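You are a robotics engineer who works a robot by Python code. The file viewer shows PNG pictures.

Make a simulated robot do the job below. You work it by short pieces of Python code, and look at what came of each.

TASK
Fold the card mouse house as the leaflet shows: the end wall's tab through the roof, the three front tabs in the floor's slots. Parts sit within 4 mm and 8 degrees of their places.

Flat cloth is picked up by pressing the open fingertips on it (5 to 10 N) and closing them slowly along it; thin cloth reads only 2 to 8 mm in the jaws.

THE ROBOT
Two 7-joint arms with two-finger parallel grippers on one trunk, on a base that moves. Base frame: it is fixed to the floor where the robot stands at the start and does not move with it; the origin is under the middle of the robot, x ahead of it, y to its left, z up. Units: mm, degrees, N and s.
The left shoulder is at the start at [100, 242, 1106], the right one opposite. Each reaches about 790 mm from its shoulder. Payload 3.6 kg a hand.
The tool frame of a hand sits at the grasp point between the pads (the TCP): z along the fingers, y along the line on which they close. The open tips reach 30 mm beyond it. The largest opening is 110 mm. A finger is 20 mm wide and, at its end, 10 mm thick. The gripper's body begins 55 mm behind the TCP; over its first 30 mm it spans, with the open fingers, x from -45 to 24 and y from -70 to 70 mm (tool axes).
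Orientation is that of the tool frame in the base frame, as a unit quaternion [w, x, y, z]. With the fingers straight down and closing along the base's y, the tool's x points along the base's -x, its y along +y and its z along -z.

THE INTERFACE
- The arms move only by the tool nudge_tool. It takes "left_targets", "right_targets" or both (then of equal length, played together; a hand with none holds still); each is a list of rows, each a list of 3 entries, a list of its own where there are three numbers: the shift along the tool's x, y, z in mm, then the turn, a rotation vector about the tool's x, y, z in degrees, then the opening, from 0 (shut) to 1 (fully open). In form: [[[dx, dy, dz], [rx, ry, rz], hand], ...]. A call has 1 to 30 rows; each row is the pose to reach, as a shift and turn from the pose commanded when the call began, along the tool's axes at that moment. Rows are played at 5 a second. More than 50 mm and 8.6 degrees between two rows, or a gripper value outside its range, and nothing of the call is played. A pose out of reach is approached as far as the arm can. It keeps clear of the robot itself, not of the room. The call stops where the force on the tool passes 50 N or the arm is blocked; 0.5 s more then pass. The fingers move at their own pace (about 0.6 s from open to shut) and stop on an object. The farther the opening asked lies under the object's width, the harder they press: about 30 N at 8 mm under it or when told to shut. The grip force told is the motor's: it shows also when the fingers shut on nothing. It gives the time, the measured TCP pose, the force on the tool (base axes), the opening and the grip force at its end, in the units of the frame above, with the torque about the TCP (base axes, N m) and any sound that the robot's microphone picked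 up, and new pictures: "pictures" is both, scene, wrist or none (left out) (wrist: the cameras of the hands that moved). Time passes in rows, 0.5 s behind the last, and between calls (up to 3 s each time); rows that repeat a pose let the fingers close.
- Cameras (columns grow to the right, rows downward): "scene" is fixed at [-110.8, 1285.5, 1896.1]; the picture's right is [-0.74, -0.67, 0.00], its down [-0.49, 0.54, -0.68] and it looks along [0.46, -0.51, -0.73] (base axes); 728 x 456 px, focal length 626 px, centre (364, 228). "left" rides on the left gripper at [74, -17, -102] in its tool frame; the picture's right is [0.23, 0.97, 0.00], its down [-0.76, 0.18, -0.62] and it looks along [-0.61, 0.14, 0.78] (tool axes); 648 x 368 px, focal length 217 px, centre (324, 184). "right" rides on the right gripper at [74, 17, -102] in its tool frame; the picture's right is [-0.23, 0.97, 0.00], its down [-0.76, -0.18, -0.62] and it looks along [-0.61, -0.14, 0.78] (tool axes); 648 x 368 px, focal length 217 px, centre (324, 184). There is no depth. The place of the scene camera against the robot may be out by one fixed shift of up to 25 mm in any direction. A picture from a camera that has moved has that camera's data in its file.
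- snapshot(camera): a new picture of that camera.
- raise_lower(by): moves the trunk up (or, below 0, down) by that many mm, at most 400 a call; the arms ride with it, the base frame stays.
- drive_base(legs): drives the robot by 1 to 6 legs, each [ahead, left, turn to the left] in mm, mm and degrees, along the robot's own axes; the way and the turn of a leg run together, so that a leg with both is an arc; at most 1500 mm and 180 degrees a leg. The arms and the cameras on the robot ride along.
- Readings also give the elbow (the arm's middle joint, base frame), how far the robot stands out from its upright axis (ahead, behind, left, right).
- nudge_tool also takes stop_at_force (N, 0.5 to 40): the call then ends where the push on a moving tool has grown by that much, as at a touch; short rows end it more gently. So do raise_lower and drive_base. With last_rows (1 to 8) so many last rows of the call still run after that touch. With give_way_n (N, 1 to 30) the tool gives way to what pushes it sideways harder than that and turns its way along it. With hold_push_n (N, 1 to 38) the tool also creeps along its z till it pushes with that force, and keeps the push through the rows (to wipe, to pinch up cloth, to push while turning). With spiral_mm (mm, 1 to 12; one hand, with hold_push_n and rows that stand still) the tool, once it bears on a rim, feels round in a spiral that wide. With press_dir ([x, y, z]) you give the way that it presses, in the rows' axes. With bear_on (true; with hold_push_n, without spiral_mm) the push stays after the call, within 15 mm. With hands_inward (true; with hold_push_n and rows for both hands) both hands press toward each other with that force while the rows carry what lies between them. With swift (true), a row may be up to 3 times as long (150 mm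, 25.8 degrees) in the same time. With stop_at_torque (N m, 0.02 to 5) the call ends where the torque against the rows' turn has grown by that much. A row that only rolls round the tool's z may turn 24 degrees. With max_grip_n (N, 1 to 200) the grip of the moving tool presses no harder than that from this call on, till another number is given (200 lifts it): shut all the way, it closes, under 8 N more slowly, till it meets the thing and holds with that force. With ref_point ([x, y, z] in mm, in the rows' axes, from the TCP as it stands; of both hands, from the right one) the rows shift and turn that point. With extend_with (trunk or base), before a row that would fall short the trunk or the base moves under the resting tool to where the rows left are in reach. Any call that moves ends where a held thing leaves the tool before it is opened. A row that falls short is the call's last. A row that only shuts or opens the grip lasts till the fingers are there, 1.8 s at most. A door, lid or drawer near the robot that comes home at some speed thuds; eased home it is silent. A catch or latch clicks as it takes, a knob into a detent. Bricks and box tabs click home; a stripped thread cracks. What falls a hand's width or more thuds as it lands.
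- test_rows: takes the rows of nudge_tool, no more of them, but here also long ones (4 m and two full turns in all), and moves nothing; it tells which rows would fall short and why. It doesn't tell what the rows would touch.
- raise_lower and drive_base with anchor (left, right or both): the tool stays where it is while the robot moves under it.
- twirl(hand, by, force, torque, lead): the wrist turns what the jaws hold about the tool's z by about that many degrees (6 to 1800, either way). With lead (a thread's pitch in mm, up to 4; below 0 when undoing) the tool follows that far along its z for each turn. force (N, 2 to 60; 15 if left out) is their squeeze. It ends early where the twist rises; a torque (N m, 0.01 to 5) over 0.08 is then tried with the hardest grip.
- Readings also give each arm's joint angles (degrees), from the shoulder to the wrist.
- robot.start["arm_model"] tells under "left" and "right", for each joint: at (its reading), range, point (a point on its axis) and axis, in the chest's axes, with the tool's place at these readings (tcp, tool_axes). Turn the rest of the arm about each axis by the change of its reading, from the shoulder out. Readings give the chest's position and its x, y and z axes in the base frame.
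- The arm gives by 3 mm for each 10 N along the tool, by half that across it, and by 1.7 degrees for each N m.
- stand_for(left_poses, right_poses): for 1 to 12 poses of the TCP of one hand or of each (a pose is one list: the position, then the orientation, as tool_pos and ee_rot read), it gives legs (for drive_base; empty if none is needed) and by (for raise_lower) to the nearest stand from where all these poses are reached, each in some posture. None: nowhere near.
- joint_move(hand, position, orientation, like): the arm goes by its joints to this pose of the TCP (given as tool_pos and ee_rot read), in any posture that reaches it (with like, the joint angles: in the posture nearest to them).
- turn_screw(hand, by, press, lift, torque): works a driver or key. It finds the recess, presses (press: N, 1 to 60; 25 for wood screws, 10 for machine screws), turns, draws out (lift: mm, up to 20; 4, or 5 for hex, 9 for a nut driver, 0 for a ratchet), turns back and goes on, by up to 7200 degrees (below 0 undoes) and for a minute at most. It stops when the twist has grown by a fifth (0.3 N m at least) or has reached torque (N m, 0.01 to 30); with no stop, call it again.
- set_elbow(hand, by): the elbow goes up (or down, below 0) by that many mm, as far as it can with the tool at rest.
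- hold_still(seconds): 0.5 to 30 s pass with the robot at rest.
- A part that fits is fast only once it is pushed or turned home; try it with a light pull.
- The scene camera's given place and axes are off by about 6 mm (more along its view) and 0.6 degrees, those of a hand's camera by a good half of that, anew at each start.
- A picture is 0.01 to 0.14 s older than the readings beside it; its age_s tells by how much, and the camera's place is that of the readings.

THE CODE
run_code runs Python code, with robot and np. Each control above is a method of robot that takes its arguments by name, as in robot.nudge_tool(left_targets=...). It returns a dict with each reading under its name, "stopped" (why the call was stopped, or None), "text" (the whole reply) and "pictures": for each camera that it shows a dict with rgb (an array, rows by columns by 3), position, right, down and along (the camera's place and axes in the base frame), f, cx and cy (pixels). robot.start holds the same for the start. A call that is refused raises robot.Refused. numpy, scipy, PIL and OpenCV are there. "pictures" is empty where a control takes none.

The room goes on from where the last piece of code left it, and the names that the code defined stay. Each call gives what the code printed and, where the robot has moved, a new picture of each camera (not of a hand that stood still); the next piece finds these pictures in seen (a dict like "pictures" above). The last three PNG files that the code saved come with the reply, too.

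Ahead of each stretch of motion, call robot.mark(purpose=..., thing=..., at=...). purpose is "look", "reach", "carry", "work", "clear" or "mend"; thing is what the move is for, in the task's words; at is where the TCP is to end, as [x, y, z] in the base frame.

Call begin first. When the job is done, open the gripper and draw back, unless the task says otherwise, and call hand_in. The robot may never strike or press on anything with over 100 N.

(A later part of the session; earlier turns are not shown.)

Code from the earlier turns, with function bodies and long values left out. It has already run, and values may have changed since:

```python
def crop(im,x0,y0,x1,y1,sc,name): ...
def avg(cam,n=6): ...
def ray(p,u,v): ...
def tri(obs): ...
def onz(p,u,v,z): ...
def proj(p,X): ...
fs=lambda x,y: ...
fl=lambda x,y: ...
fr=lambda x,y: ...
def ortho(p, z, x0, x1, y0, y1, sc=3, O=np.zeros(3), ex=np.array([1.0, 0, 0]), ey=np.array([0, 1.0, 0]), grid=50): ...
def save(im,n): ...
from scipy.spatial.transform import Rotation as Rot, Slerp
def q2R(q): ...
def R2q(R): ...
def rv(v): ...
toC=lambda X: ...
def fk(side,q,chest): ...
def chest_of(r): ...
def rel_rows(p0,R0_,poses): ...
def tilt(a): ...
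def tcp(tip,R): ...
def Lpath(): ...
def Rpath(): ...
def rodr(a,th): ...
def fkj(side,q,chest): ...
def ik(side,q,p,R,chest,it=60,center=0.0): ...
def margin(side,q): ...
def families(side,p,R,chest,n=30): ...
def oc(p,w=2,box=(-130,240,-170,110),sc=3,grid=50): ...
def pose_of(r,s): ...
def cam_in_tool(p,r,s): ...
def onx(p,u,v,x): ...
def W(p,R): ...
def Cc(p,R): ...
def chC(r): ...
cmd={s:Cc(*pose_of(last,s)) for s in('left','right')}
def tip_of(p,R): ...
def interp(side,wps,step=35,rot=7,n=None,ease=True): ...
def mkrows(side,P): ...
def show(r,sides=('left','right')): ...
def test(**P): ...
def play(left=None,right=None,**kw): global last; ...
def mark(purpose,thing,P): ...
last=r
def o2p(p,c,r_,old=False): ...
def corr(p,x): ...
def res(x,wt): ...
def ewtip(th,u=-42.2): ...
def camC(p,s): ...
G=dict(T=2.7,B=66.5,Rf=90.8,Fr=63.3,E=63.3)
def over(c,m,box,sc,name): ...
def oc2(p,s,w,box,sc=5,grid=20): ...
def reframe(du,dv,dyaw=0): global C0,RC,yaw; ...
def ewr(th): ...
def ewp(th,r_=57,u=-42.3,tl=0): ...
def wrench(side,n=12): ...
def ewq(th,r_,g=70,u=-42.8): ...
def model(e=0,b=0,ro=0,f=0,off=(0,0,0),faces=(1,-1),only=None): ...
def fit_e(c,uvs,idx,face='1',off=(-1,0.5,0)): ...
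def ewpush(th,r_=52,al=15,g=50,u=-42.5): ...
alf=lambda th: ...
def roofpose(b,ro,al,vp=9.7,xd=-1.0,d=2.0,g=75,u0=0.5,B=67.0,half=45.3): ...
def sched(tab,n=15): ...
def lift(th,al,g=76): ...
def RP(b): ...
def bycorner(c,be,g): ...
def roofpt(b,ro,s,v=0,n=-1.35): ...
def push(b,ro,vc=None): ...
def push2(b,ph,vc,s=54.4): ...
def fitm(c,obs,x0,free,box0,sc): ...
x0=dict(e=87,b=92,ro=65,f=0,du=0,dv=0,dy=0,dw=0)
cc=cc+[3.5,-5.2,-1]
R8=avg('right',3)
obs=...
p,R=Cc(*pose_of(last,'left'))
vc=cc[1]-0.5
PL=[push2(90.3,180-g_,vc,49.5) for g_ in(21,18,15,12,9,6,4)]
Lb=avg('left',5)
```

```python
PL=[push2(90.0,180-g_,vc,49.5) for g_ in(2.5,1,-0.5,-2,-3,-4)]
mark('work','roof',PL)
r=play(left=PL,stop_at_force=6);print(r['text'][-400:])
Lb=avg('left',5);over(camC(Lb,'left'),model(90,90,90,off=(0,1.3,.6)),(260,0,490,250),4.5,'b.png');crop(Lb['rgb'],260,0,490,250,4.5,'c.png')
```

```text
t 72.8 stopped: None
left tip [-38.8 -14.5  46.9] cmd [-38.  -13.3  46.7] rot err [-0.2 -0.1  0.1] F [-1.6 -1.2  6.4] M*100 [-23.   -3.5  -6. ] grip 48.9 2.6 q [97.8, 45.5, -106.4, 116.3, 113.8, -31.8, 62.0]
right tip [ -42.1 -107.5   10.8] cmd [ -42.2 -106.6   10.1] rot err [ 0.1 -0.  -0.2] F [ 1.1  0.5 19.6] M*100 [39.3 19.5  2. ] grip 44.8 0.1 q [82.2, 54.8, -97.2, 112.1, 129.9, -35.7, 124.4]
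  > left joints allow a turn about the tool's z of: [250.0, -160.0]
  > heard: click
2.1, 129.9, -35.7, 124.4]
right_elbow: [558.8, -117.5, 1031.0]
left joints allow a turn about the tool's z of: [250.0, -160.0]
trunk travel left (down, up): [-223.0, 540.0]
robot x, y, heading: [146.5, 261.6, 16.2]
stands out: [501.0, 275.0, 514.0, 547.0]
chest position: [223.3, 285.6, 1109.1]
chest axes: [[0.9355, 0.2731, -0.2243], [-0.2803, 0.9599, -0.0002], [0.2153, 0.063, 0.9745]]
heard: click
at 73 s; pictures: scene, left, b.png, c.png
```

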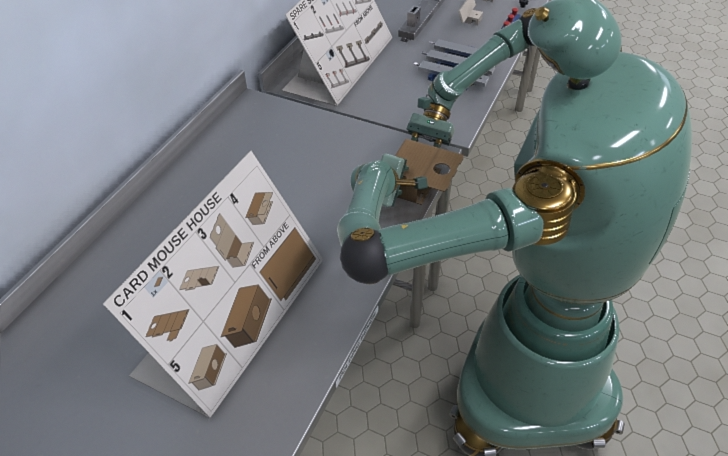

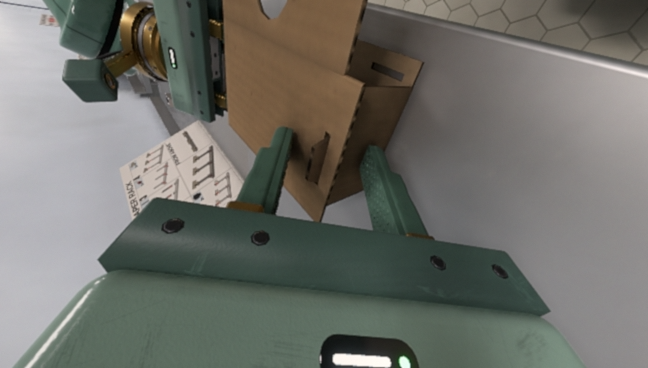

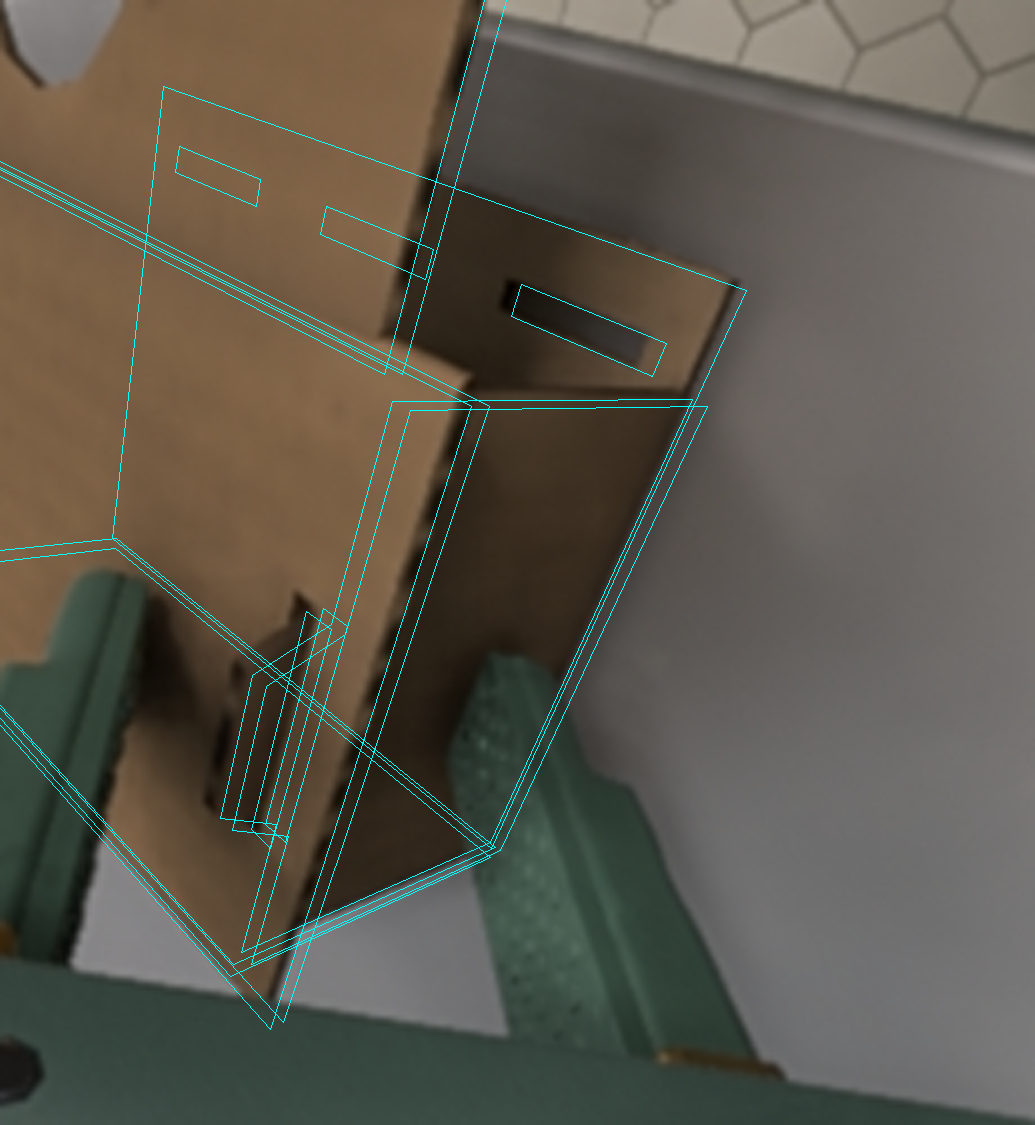

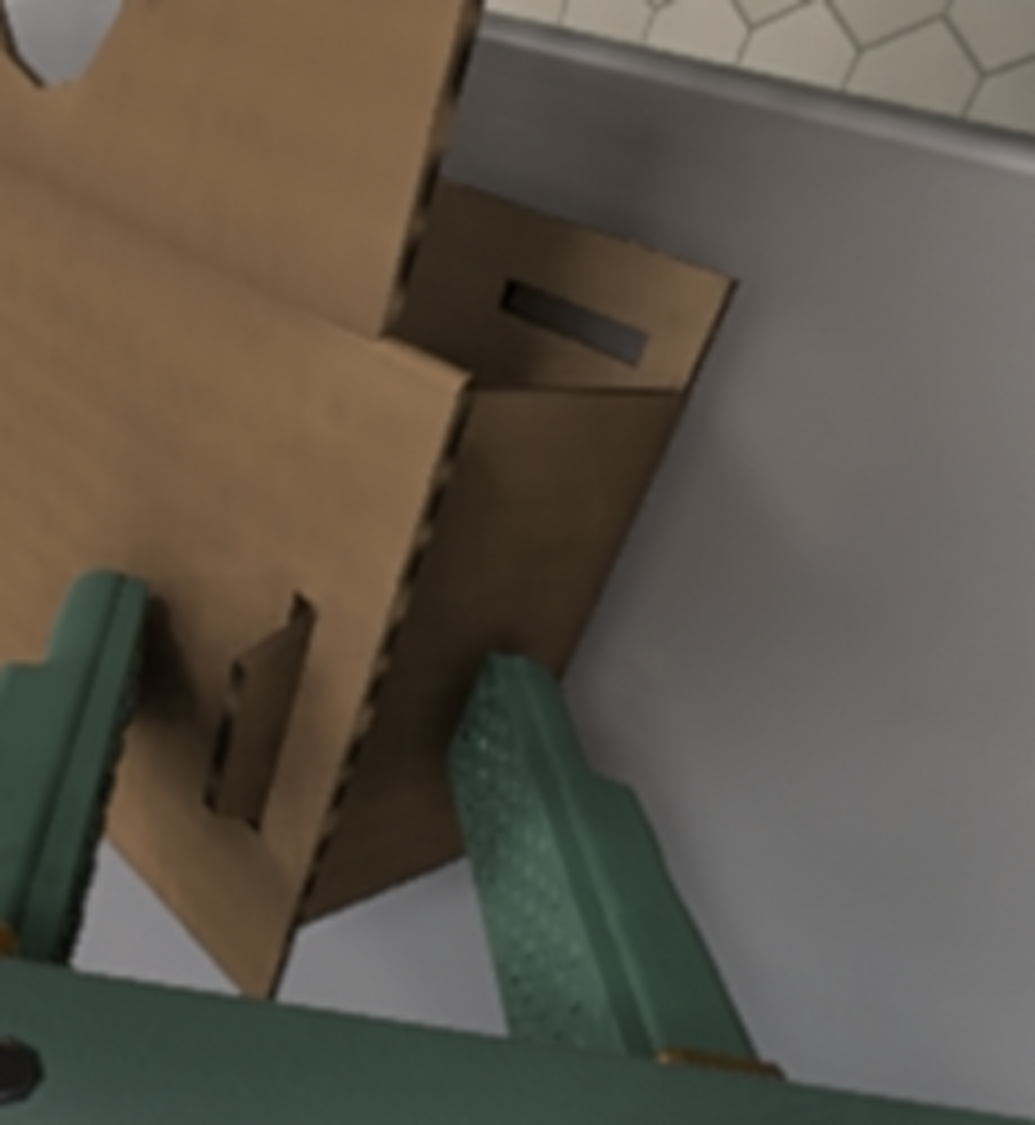

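```python
Rpress=avg('right',3);Lpress=Lb
c1=roofpt(90,94,49.5,vc)
PL=[bycorner(c1+d_,50,48) for d_ in([0,0.5,3],[0,2,7],[0,5,12])]
mark('reach','front wall',PL)
r=play(left=PL)
Lb=avg('left',5);crop(Lb['rgb'],260,0,490,250,4.5,'c.png')
R8=avg('right',3)
over(camC(Rpress,'right'),model(90,91,90,off=(0,-1.5,0)),(0,0,500,220),3,'a.png')
over(camC(R8,'right'),model(90,91,90,off=(0,-1.5,0)),(0,0,500,220),3,'b.png')
```

```text
t 73.8 stopped: None
left tip [-38.3  -9.5  56.9] cmd [-38.   -8.3  58.7] rot err [0.1 0.1 0.1] F [ 0.4 -0.2  0.1] M*100 [1.1 3.8 3. ] grip 47.9 0.0 q [99.3, 46.5, -106.1, 117.2, 114.8, -33.3, 62.9]
right tip [ -41.9 -107.4   10.9] cmd [ -42.2 -106.6   10.1] rot err [ 0.1 -0.  -0.2] F [-0.   0.3 19.7] M*100 [36.9 15.   0. ] grip 44.8 0.6 q [82.2, 54.8, -97.2, 112.1, 129.9, -35.7, 124.5]
  > left joints allow a turn about the tool's z of: [250.0, -160.0]
at 74 s; pictures: scene, left, c.png, a.png, b.png
```

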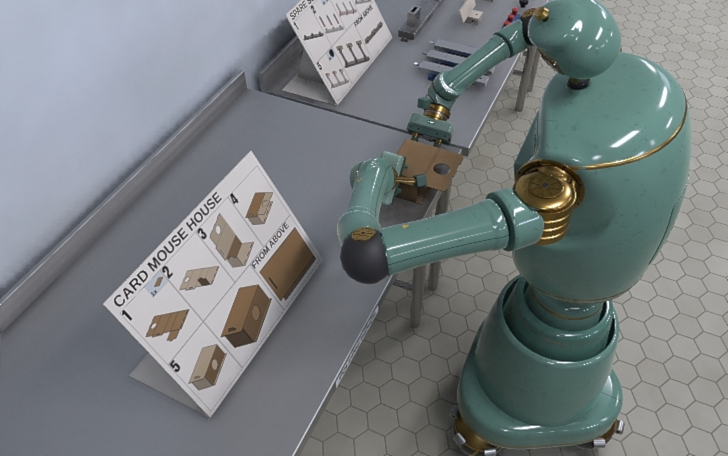

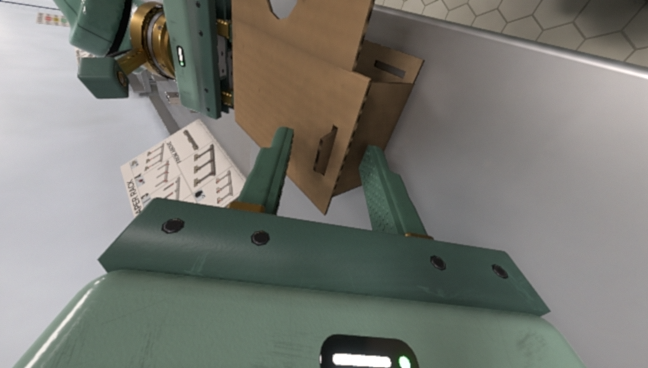

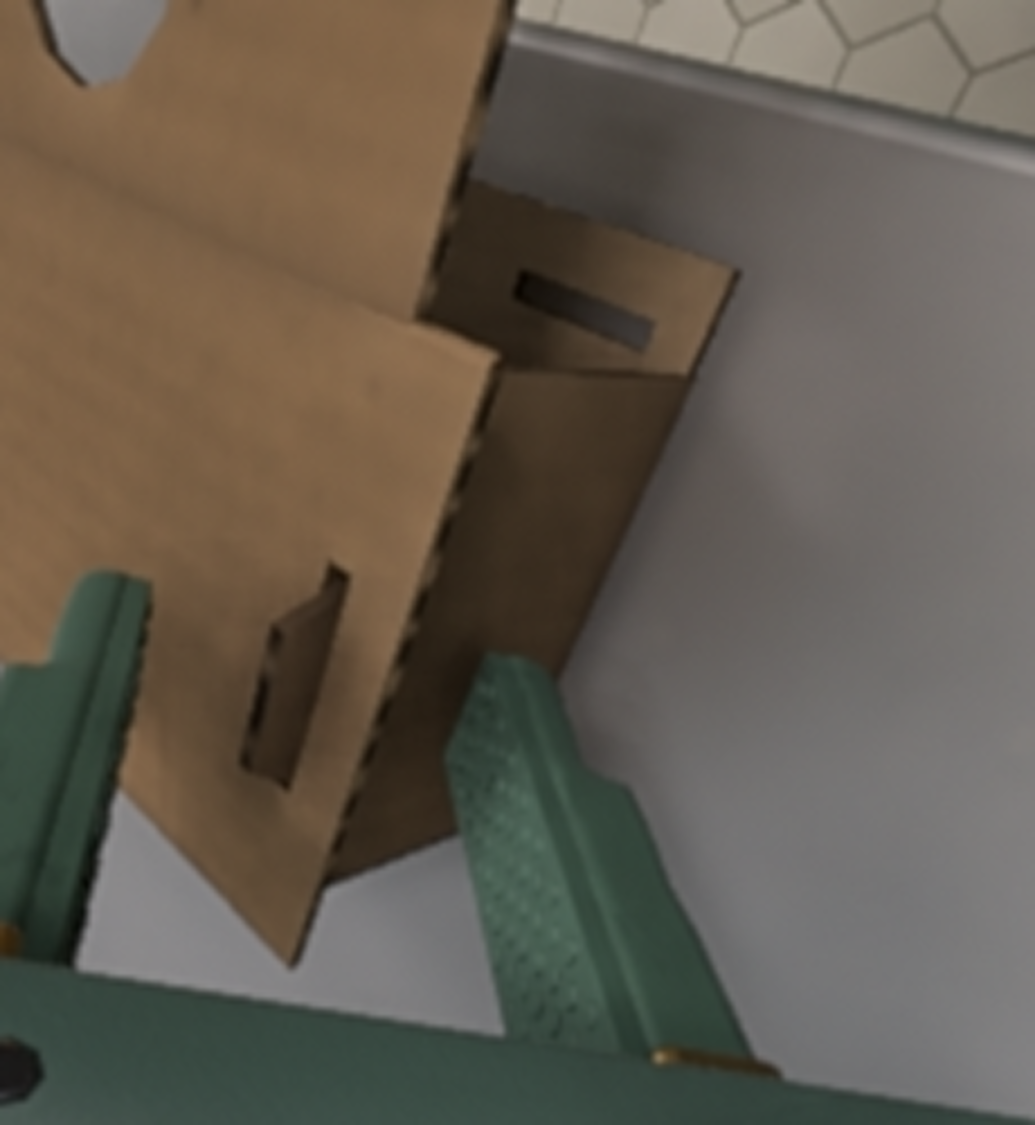

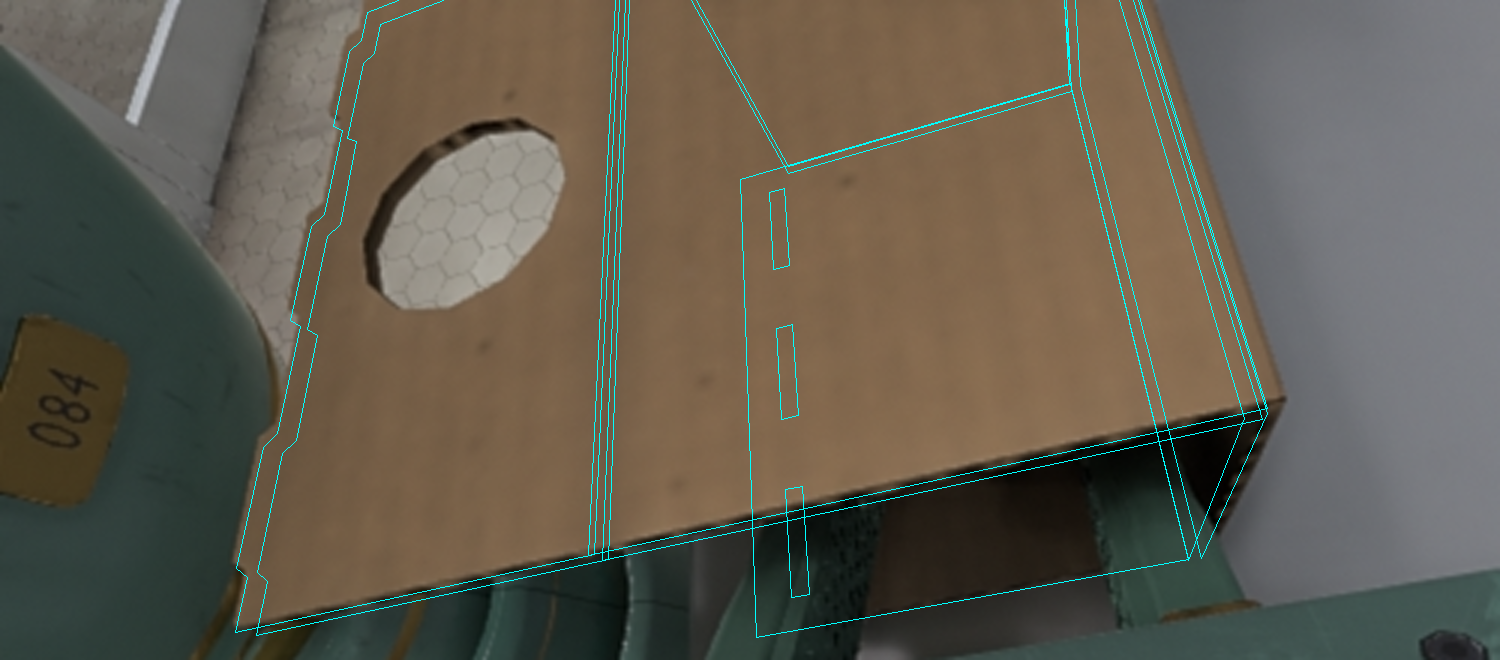

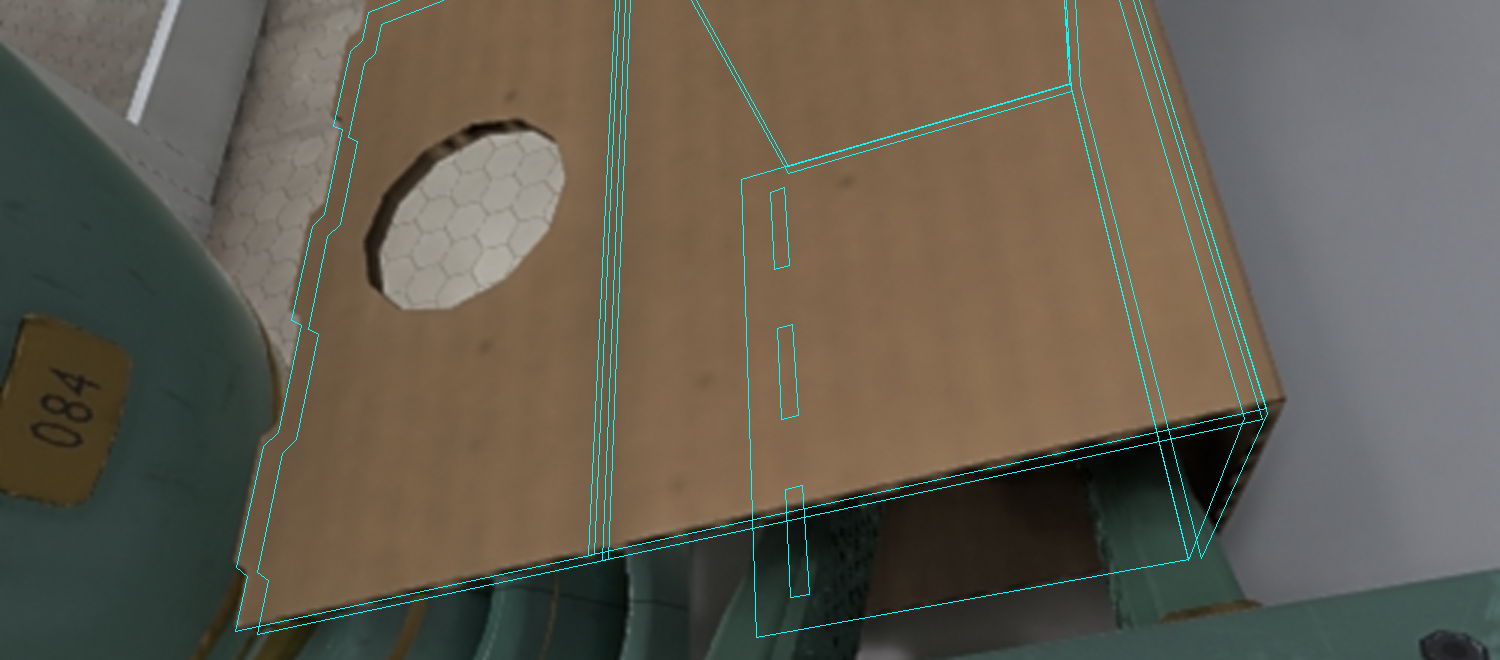

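```python
RF=rv([0,0,22])@RP(38)
HF=np.array([-88.6,0,67.2])
def fpush(f,r_=46,v=-28,R=RF,g=6,gap=0):
    a=np.radians(f);dr=np.array([-np.cos(a),0,-np.sin(a)]);n=np.array([-np.sin(a),0,np.cos(a)])
    cs=np.array([R@[x,y,0] for x in(-10,10) for y in(-9-g/2,9+g/2)])
    return (HF+[0,v,0]+r_*dr+n*(1.35+gap-(cs@n).min()),R,g)
t,R=tip_of(*cmd['left']),cmd['left'][1]
PL=interp('left',[(t+[-14,18,14],R,44),([-90,14,88],Slerp([0,1],Rot.from_matrix([R,RF]))(.4).as_matrix(),20),([-125,-16,92],RF,6),fpush(0,gap=4)],step=24)
PL2=[fpush(f) for f in(4,14,26,38,50,60,68,72)]
if test(left=PL+PL2):
    mark('reach','front wall',PL);r=play(left=PL)
    mark('work','front wall',[fpush(90)]);r=play(left=PL2)
    Lb=avg('left',4);over(camC(Lb,'left'),model(90,90.3,89.7,72),(180,60,480,250),4.5,'b.png')
    R8=avg('right',3);over(camC(R8,'right'),model(90,90.3,89.7,72),(140,0,340,220),5,'a.png')
```

```text
left hand would fall short: row 6, 7, 8, 9 (row 6: joint 4 at its end (1 is at the shoulder); short by 18.0 mm and 4.0 degrees; another posture of the arm reaches the last pose; with extend_with the robot looks for a place from which the rows are in reach)
at 74 s; pictures: scene
```

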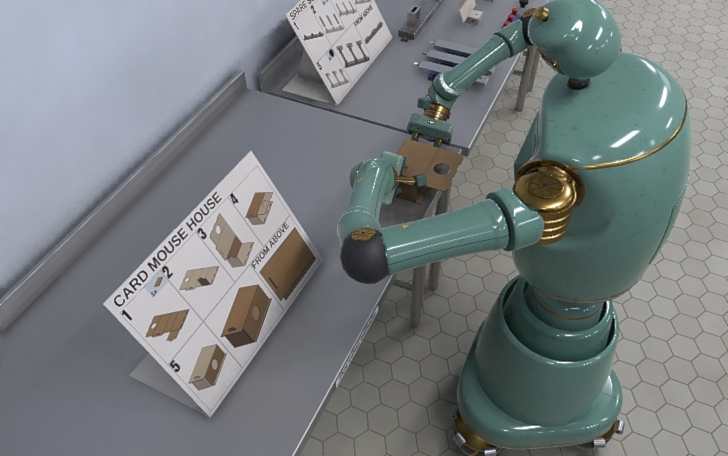

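```python
RFf=lambda f:rv([0,0,np.interp(f,[0,72],[-5,20])])@RP(36)
PL=interp('left',[(t+[-14,18,14],R,44),([-90,14,88],RP(44),20),([-125,-16,90],RFf(0),6),fpush(0,R=RFf(0),gap=4)],step=24)
PL2=[fpush(f,R=RFf(f)) for f in(4,14,26,38,50,60,68,72)]
if test(left=PL+PL2):
    mark('reach','front wall',PL);r=play(left=PL)
    mark('work','front wall',[fpush(90,R=RFf(90))]);r=play(left=PL2)
    Lb=avg('left',4);over(camC(Lb,'left'),model(90,90.3,89.7,72),(180,60,480,250),4.5,'b.png')
    R8=avg('right',3);over(camC(R8,'right'),model(90,90.3,89.7,72),(140,0,340,220),5,'a.png')
```

```text
every row is in reach
t 75.8 stopped: None
left tip [-136.   -28.    79.2] cmd [-134.6  -28.    79.6] rot err [-0.2  0.   0.1] F [ 0.4 -0.7 -0.2] M*100 [-1.   0.3  2. ] grip 7.4 0.2 q [115.7, 37.0, -114.1, 135.2, 93.6, -40.9, 104.4]
right tip [ -41.7 -107.1   10.9] cmd [ -42.2 -106.6   10.1] rot err [ 0.1 -0.  -0.2] F [ 0.   0.7 19.5] M*100 [39.2 12.3 -2. ] grip 44.8 0.1 q [82.4, 54.8, -97.2, 112.2, 129.8, -35.7, 124.6]
  > left joints allow a turn about the tool's z of: [280.0, -70.0]
t 77.8 stopped: None
left tip [-116.3  -29.6   25.5] cmd [-113.5  -28.    26.9] rot err [-0.3  0.3 -0. ] F [-3.   0.6  0.6] M*100 [-1.4  5.7 -3. ] grip 7.4 0.0 q [100.3, 36.1, -111.3, 137.9, 59.8, -56.8, 152.8]
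right tip [ -41.9 -107.2   10.9] cmd [ -42.2 -106.6   10.1] rot err [ 0.1 -0.  -0.2] F [ 0.1 -0.8 19.5] M*100 [35.6 14.4 -5. ] grip 44.8 0.1 q [82.4, 54.8, -97.3, 112.2, 129.8, -35.7, 124.7]
  > left joints allow a turn about the tool's z of: [360.0, -30.0]
at 78 s; pictures: scene, left, b.png, a.png
```

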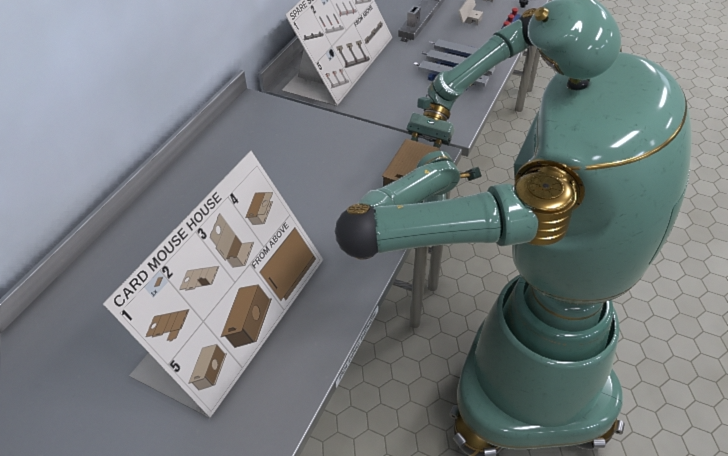

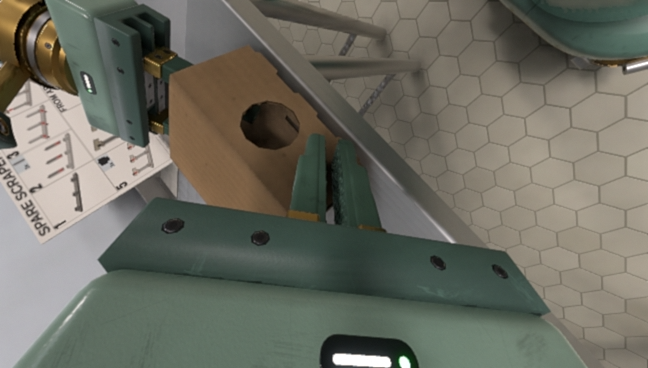

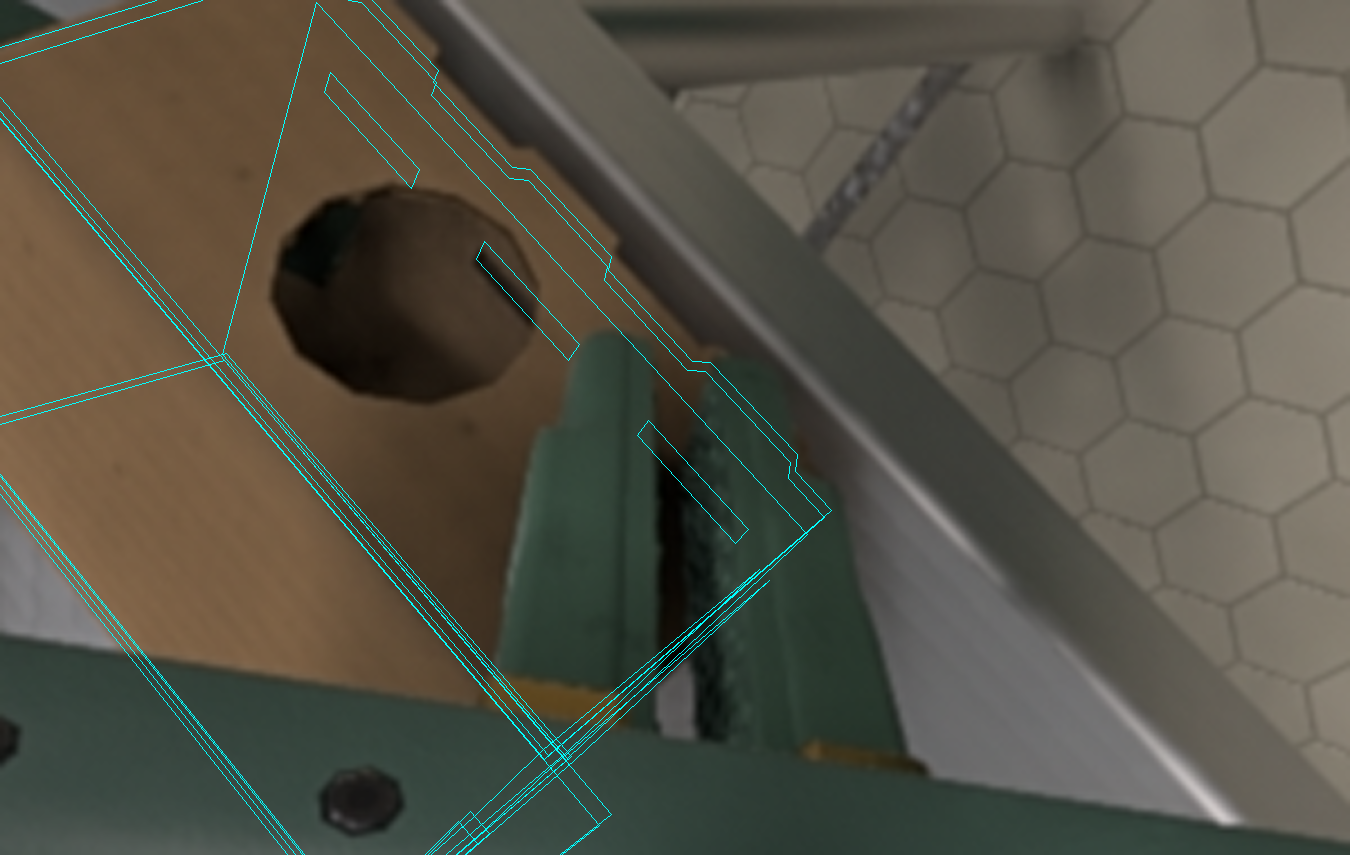

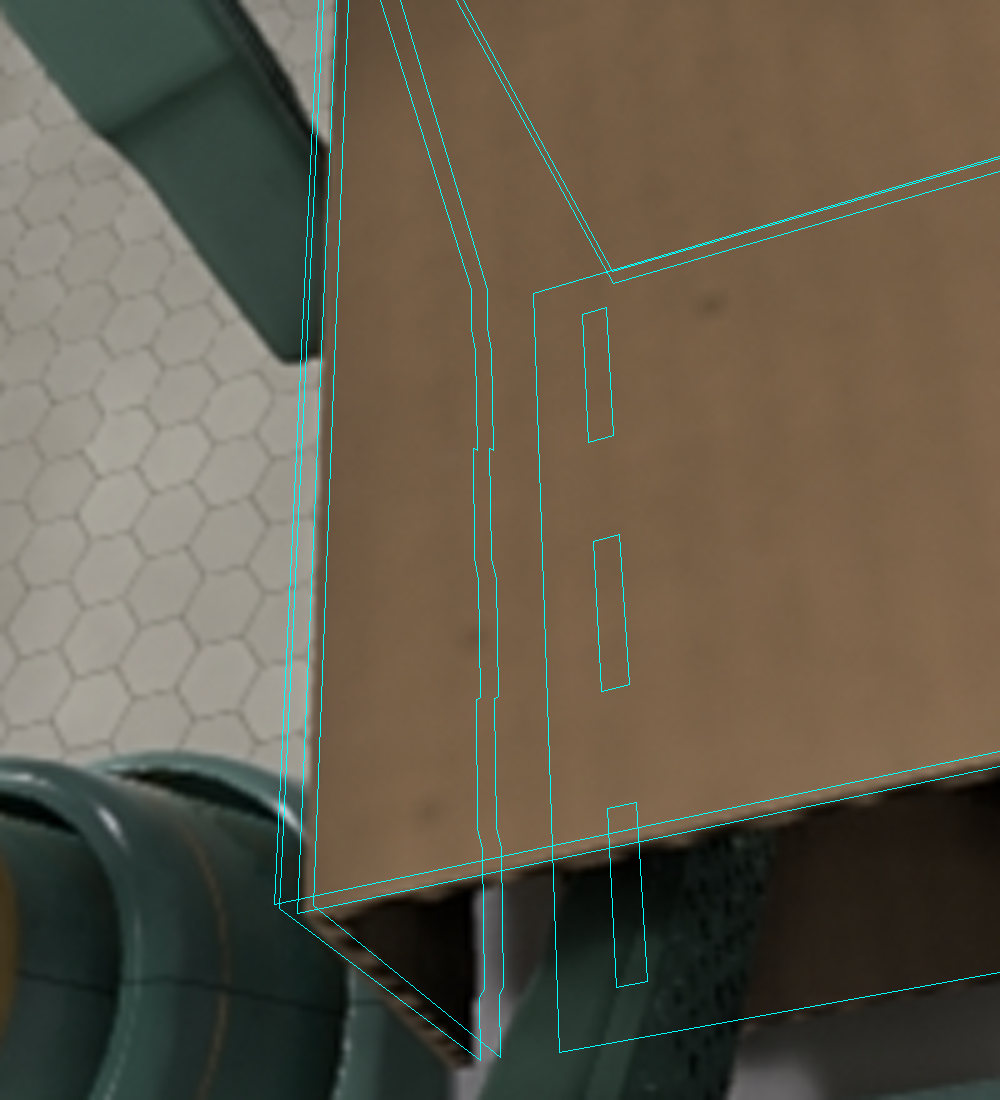

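```python
PL=[fpush(f,R=RFf(f)) for f in(76,79,82,85,88,91,94)]
r=play(left=PL,stop_at_force=5)
Lb=avg('left',4);crop(Lb['rgb'],150,30,400,220,5,'b.png')
R8=avg('right',3);crop(R8['rgb'],180,130,320,230,8,'a.png')
```

```text
t 79.8 stopped: stopped in row 7 (left hand): the force on the tool changed by as much as was asked; the commanded pose now lies on the row's line, as far along as the tool got
left tip [-104.8  -30.    21.7] cmd [-99.9 -28.   20.3] rot err [-0.3  0.2 -0.2] F [-2.3  0.2  0.1] M*100 [-2.6  1.8 -4. ] grip 7.4 0.1 q [100.6, 36.0, -112.5, 135.5, 59.4, -53.7, 150.3]
right tip [ -41.9 -107.2   10.9] cmd [ -42.2 -106.6   10.1] rot err [ 0.1 -0.  -0.2] F [-0.   0.2 19.9] M*100 [35.2 16.6  0. ] grip 44.8 0.0 q [82.2, 54.7, -97.2, 112.0, 129.9, -35.7, 124.4]
  > left joints allow a turn about the tool's z of: [360.0, -30.0]
  > stopped in row 7 (left hand): the force on the tool changed by as much as was asked; the commanded pose now lies on the row's line, as far along as the tool got
at 80 s; pictures: scene, left, b.png, a.png
```

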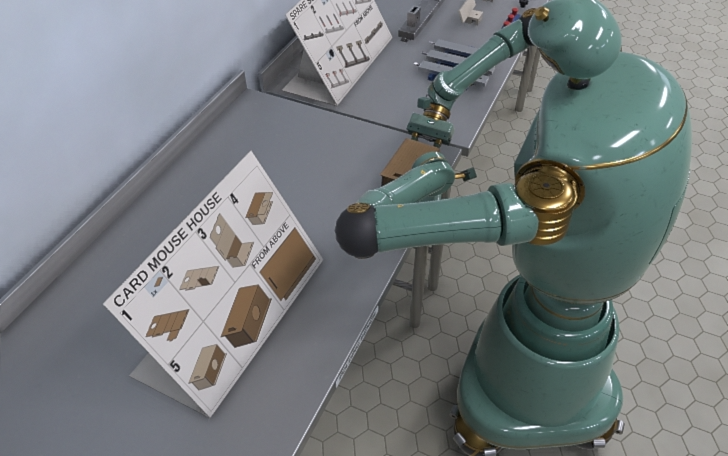

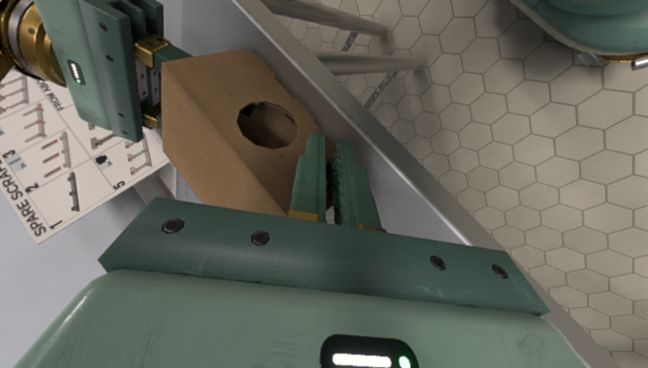

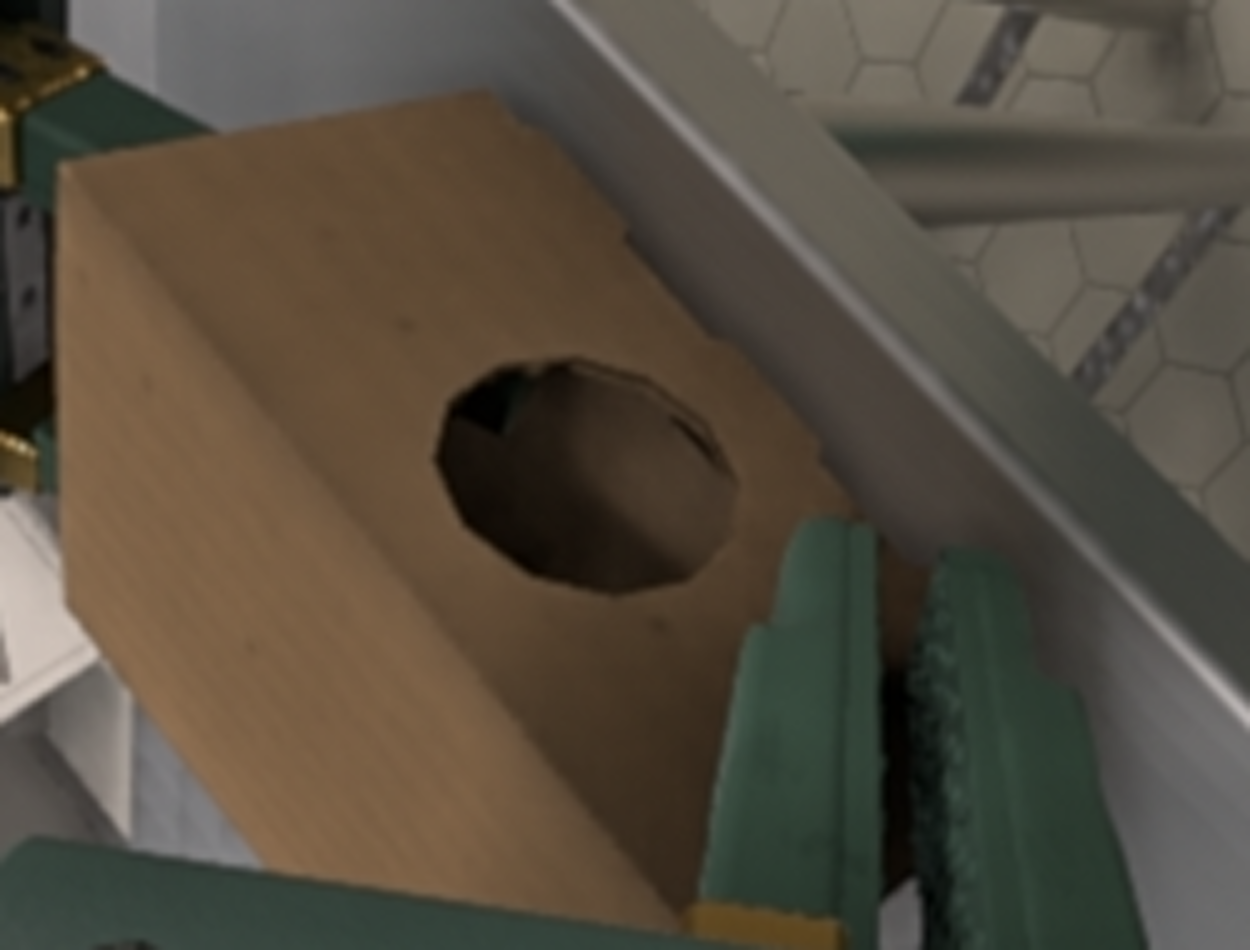

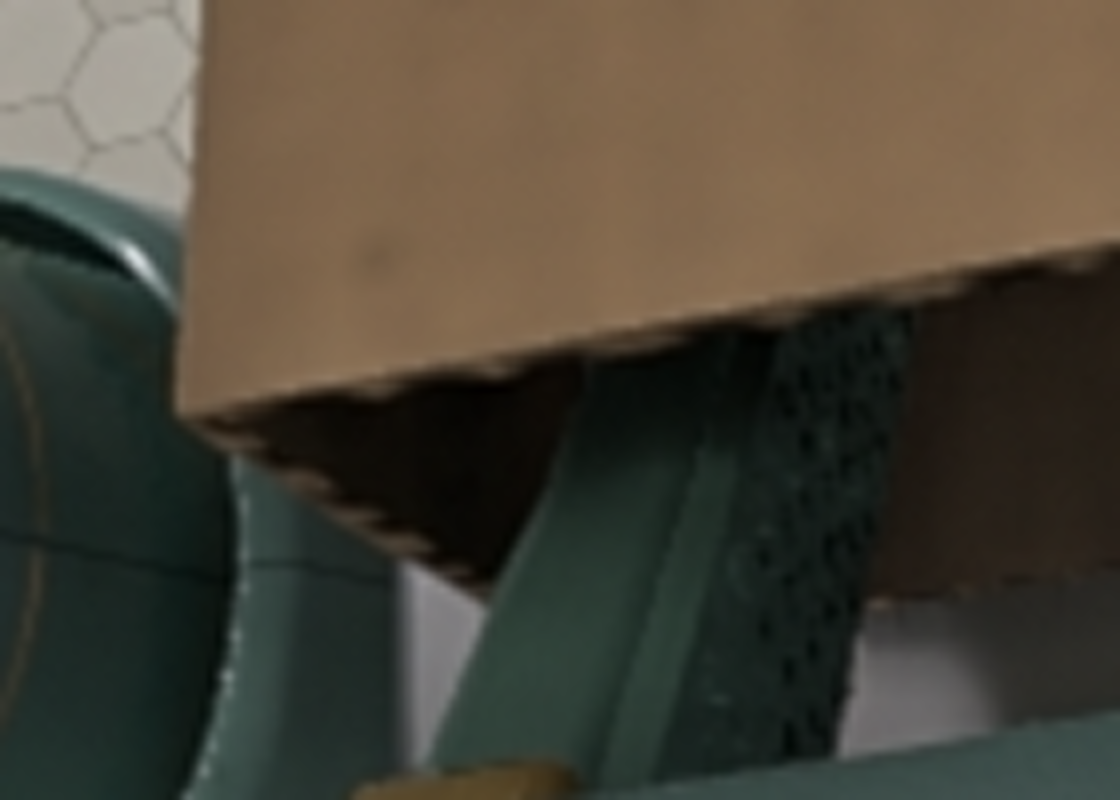

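```python
G.update(Rf=89.2,ex=1.35,Fr=64.3,u0=1.2)
c=camC(Lb,'left')
obs=[('roof-1',2,(62,162)),('roof-1',3,(66,603)),('front-1',14,(487,90)),('front-1',12,(537,128)),('front-1',11,(628,222)),('front-1',8,(735,342)),('front-1',7,(822,440))]
d,m=fitm(c,obs,dict(x0,e=90,b=90,ro=90,f=81,dy=.5),['f','du','dv','dw','dy'],(150,30),5)
over(c,m,(150,30,400,220),5,'b.png')
over(camC(R8,'right'),model(90,90,90,d['f']),(180,100,460,230),5,'a.png')
print(m['front1'][3],m['front-1'][3])
```

```text
{'e': 90.0, 'b': 90.0, 'ro': 90.0, 'f': 77.6, 'du': 5.0, 'dv': -3.8, 'dy': -1.7, 'dw': -0.5} [-0.7  0.1  0.1  0.3  0.5 -0.7  1.5  0.5  0.1  0.6 -0.9 -0.5 -0.5 -0.2 -0.3]
[-96.3 -11.9   0.9] [-98.9 -11.8   1.5]
at 80 s; pictures: b.png, a.png
```

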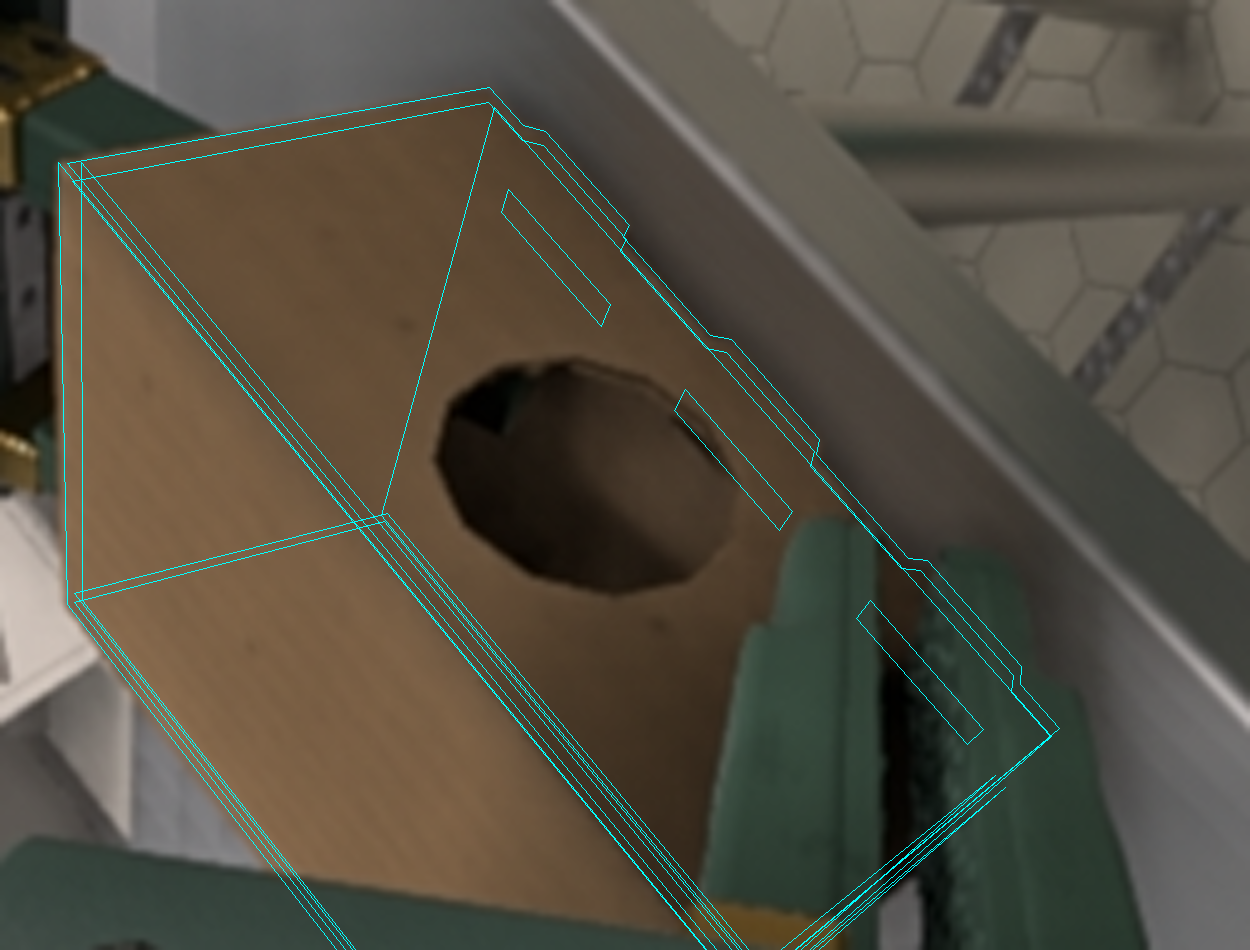

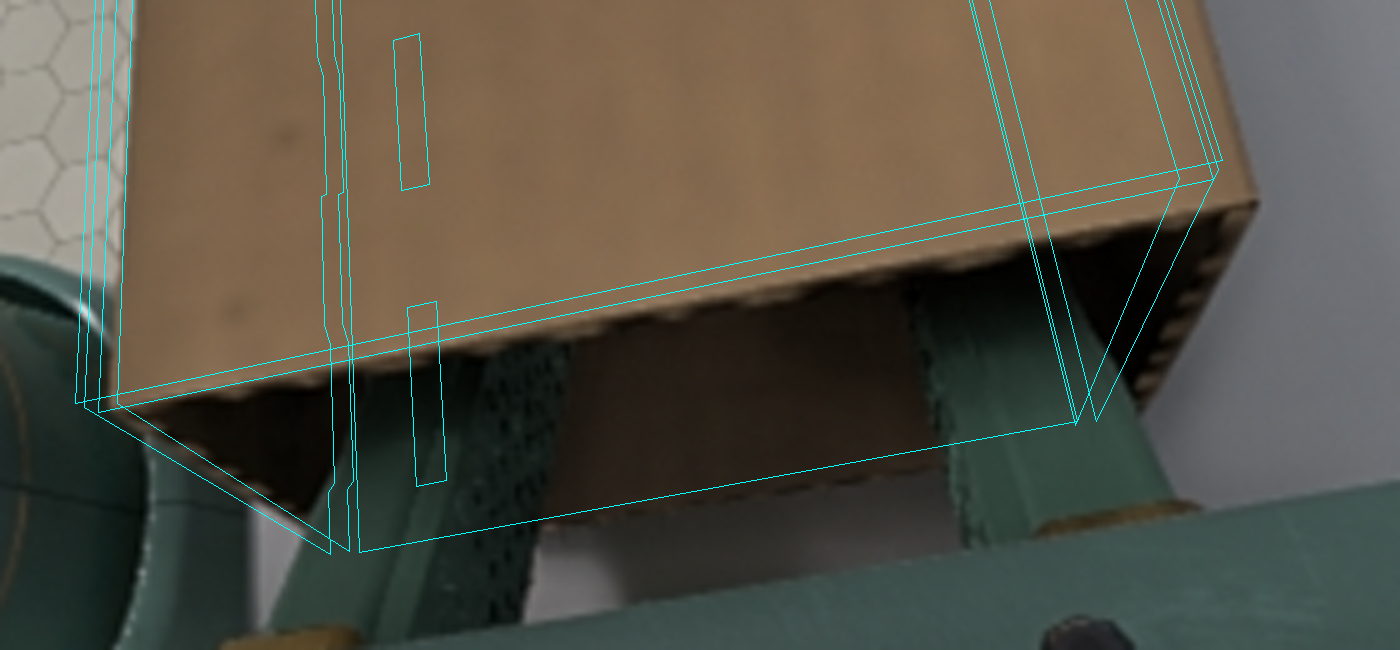

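```python
tR=tip_of(*cmd['right']);RR=cmd['right'][1]
mark('work','floor of the card mouse house',[(tR,RR,46)])
r=play(right=[(tR,RR,46)]*3,hold_push_n=34,press_dir=list(map(float,RR.T@[0,0,-1])),bear_on=True)
Ra=avg('right',2)
t,R=tip_of(*cmd['left']),cmd['left'][1]
PL=[(t+[0,0,dz],R,6) for dz in(0,0.5,1.5,2.5,3.5,4)]
mark('work','front wall',PL)
r=play(left=PL,hold_push_n=9,press_dir=list(map(float,R.T@[1,0,0])))
Lb=avg('left',4);crop(Lb['rgb'],150,30,400,220,5,'b.png')
R8=avg('right',3);crop(np.vstack([Ra['rgb'][110:220],R8['rgb'][110:220]]),180,0,460,220,5,'a.png')
```

```text
t 80.6 stopped: None
left tip [-106.4  -28.6   21.3] cmd [-104.8  -30.    21.7] rot err [ 0.4 -0.4  0.2] F [-1.3  0.1  1.2] M*100 [-5.4 -0.5 -2. ] grip 7.4 0.0 q [100.5, 35.5, -112.5, 135.6, 59.2, -54.8, 151.3]
right tip [ -42.1 -106.3   10.2] cmd [ -42.2 -106.6   10.1] rot err [ 0.7  0.1 -0.1] F [ 1.1 -0.2 33.8] M*100 [68.4 29.6  0. ] grip 44.7 0.0 q [81.3, 54.7, -96.5, 111.5, 130.8, -35.7, 123.2]
  > left_mean force: [-1.92, 0.45, 1.25]
  > right_mean force: [0.53, -0.7, 28.6]
  > right joints allow a turn about the tool's z of: [80.0, -320.0]
t 82.2 stopped: None
left tip [-100.9  -28.1   25.2] cmd [-104.8  -30.    25.7] rot err [ 0.4 -0.2 -0.1] F [-3.9 -1.4  0.4] M*100 [  3.6  15.6 -11. ] grip 7.4 0.1 q [101.6, 35.6, -112.3, 134.8, 61.1, -53.7, 149.6]
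right tip [ -42.4 -106.1   10.2] cmd [ -42.1 -106.3   10.2] rot err [ 0.1 -0.  -0.1] F [ 0.9 -0.1 33.1] M*100 [61.9 25.3 -3. ] grip 44.7 0.2 q [81.2, 54.7, -96.5, 111.6, 130.9, -35.6, 123.1]
  > left joints allow a turn about the tool's z of: [360.0, -30.0]
at 82 s; pictures: scene, left, b.png, a.png
```

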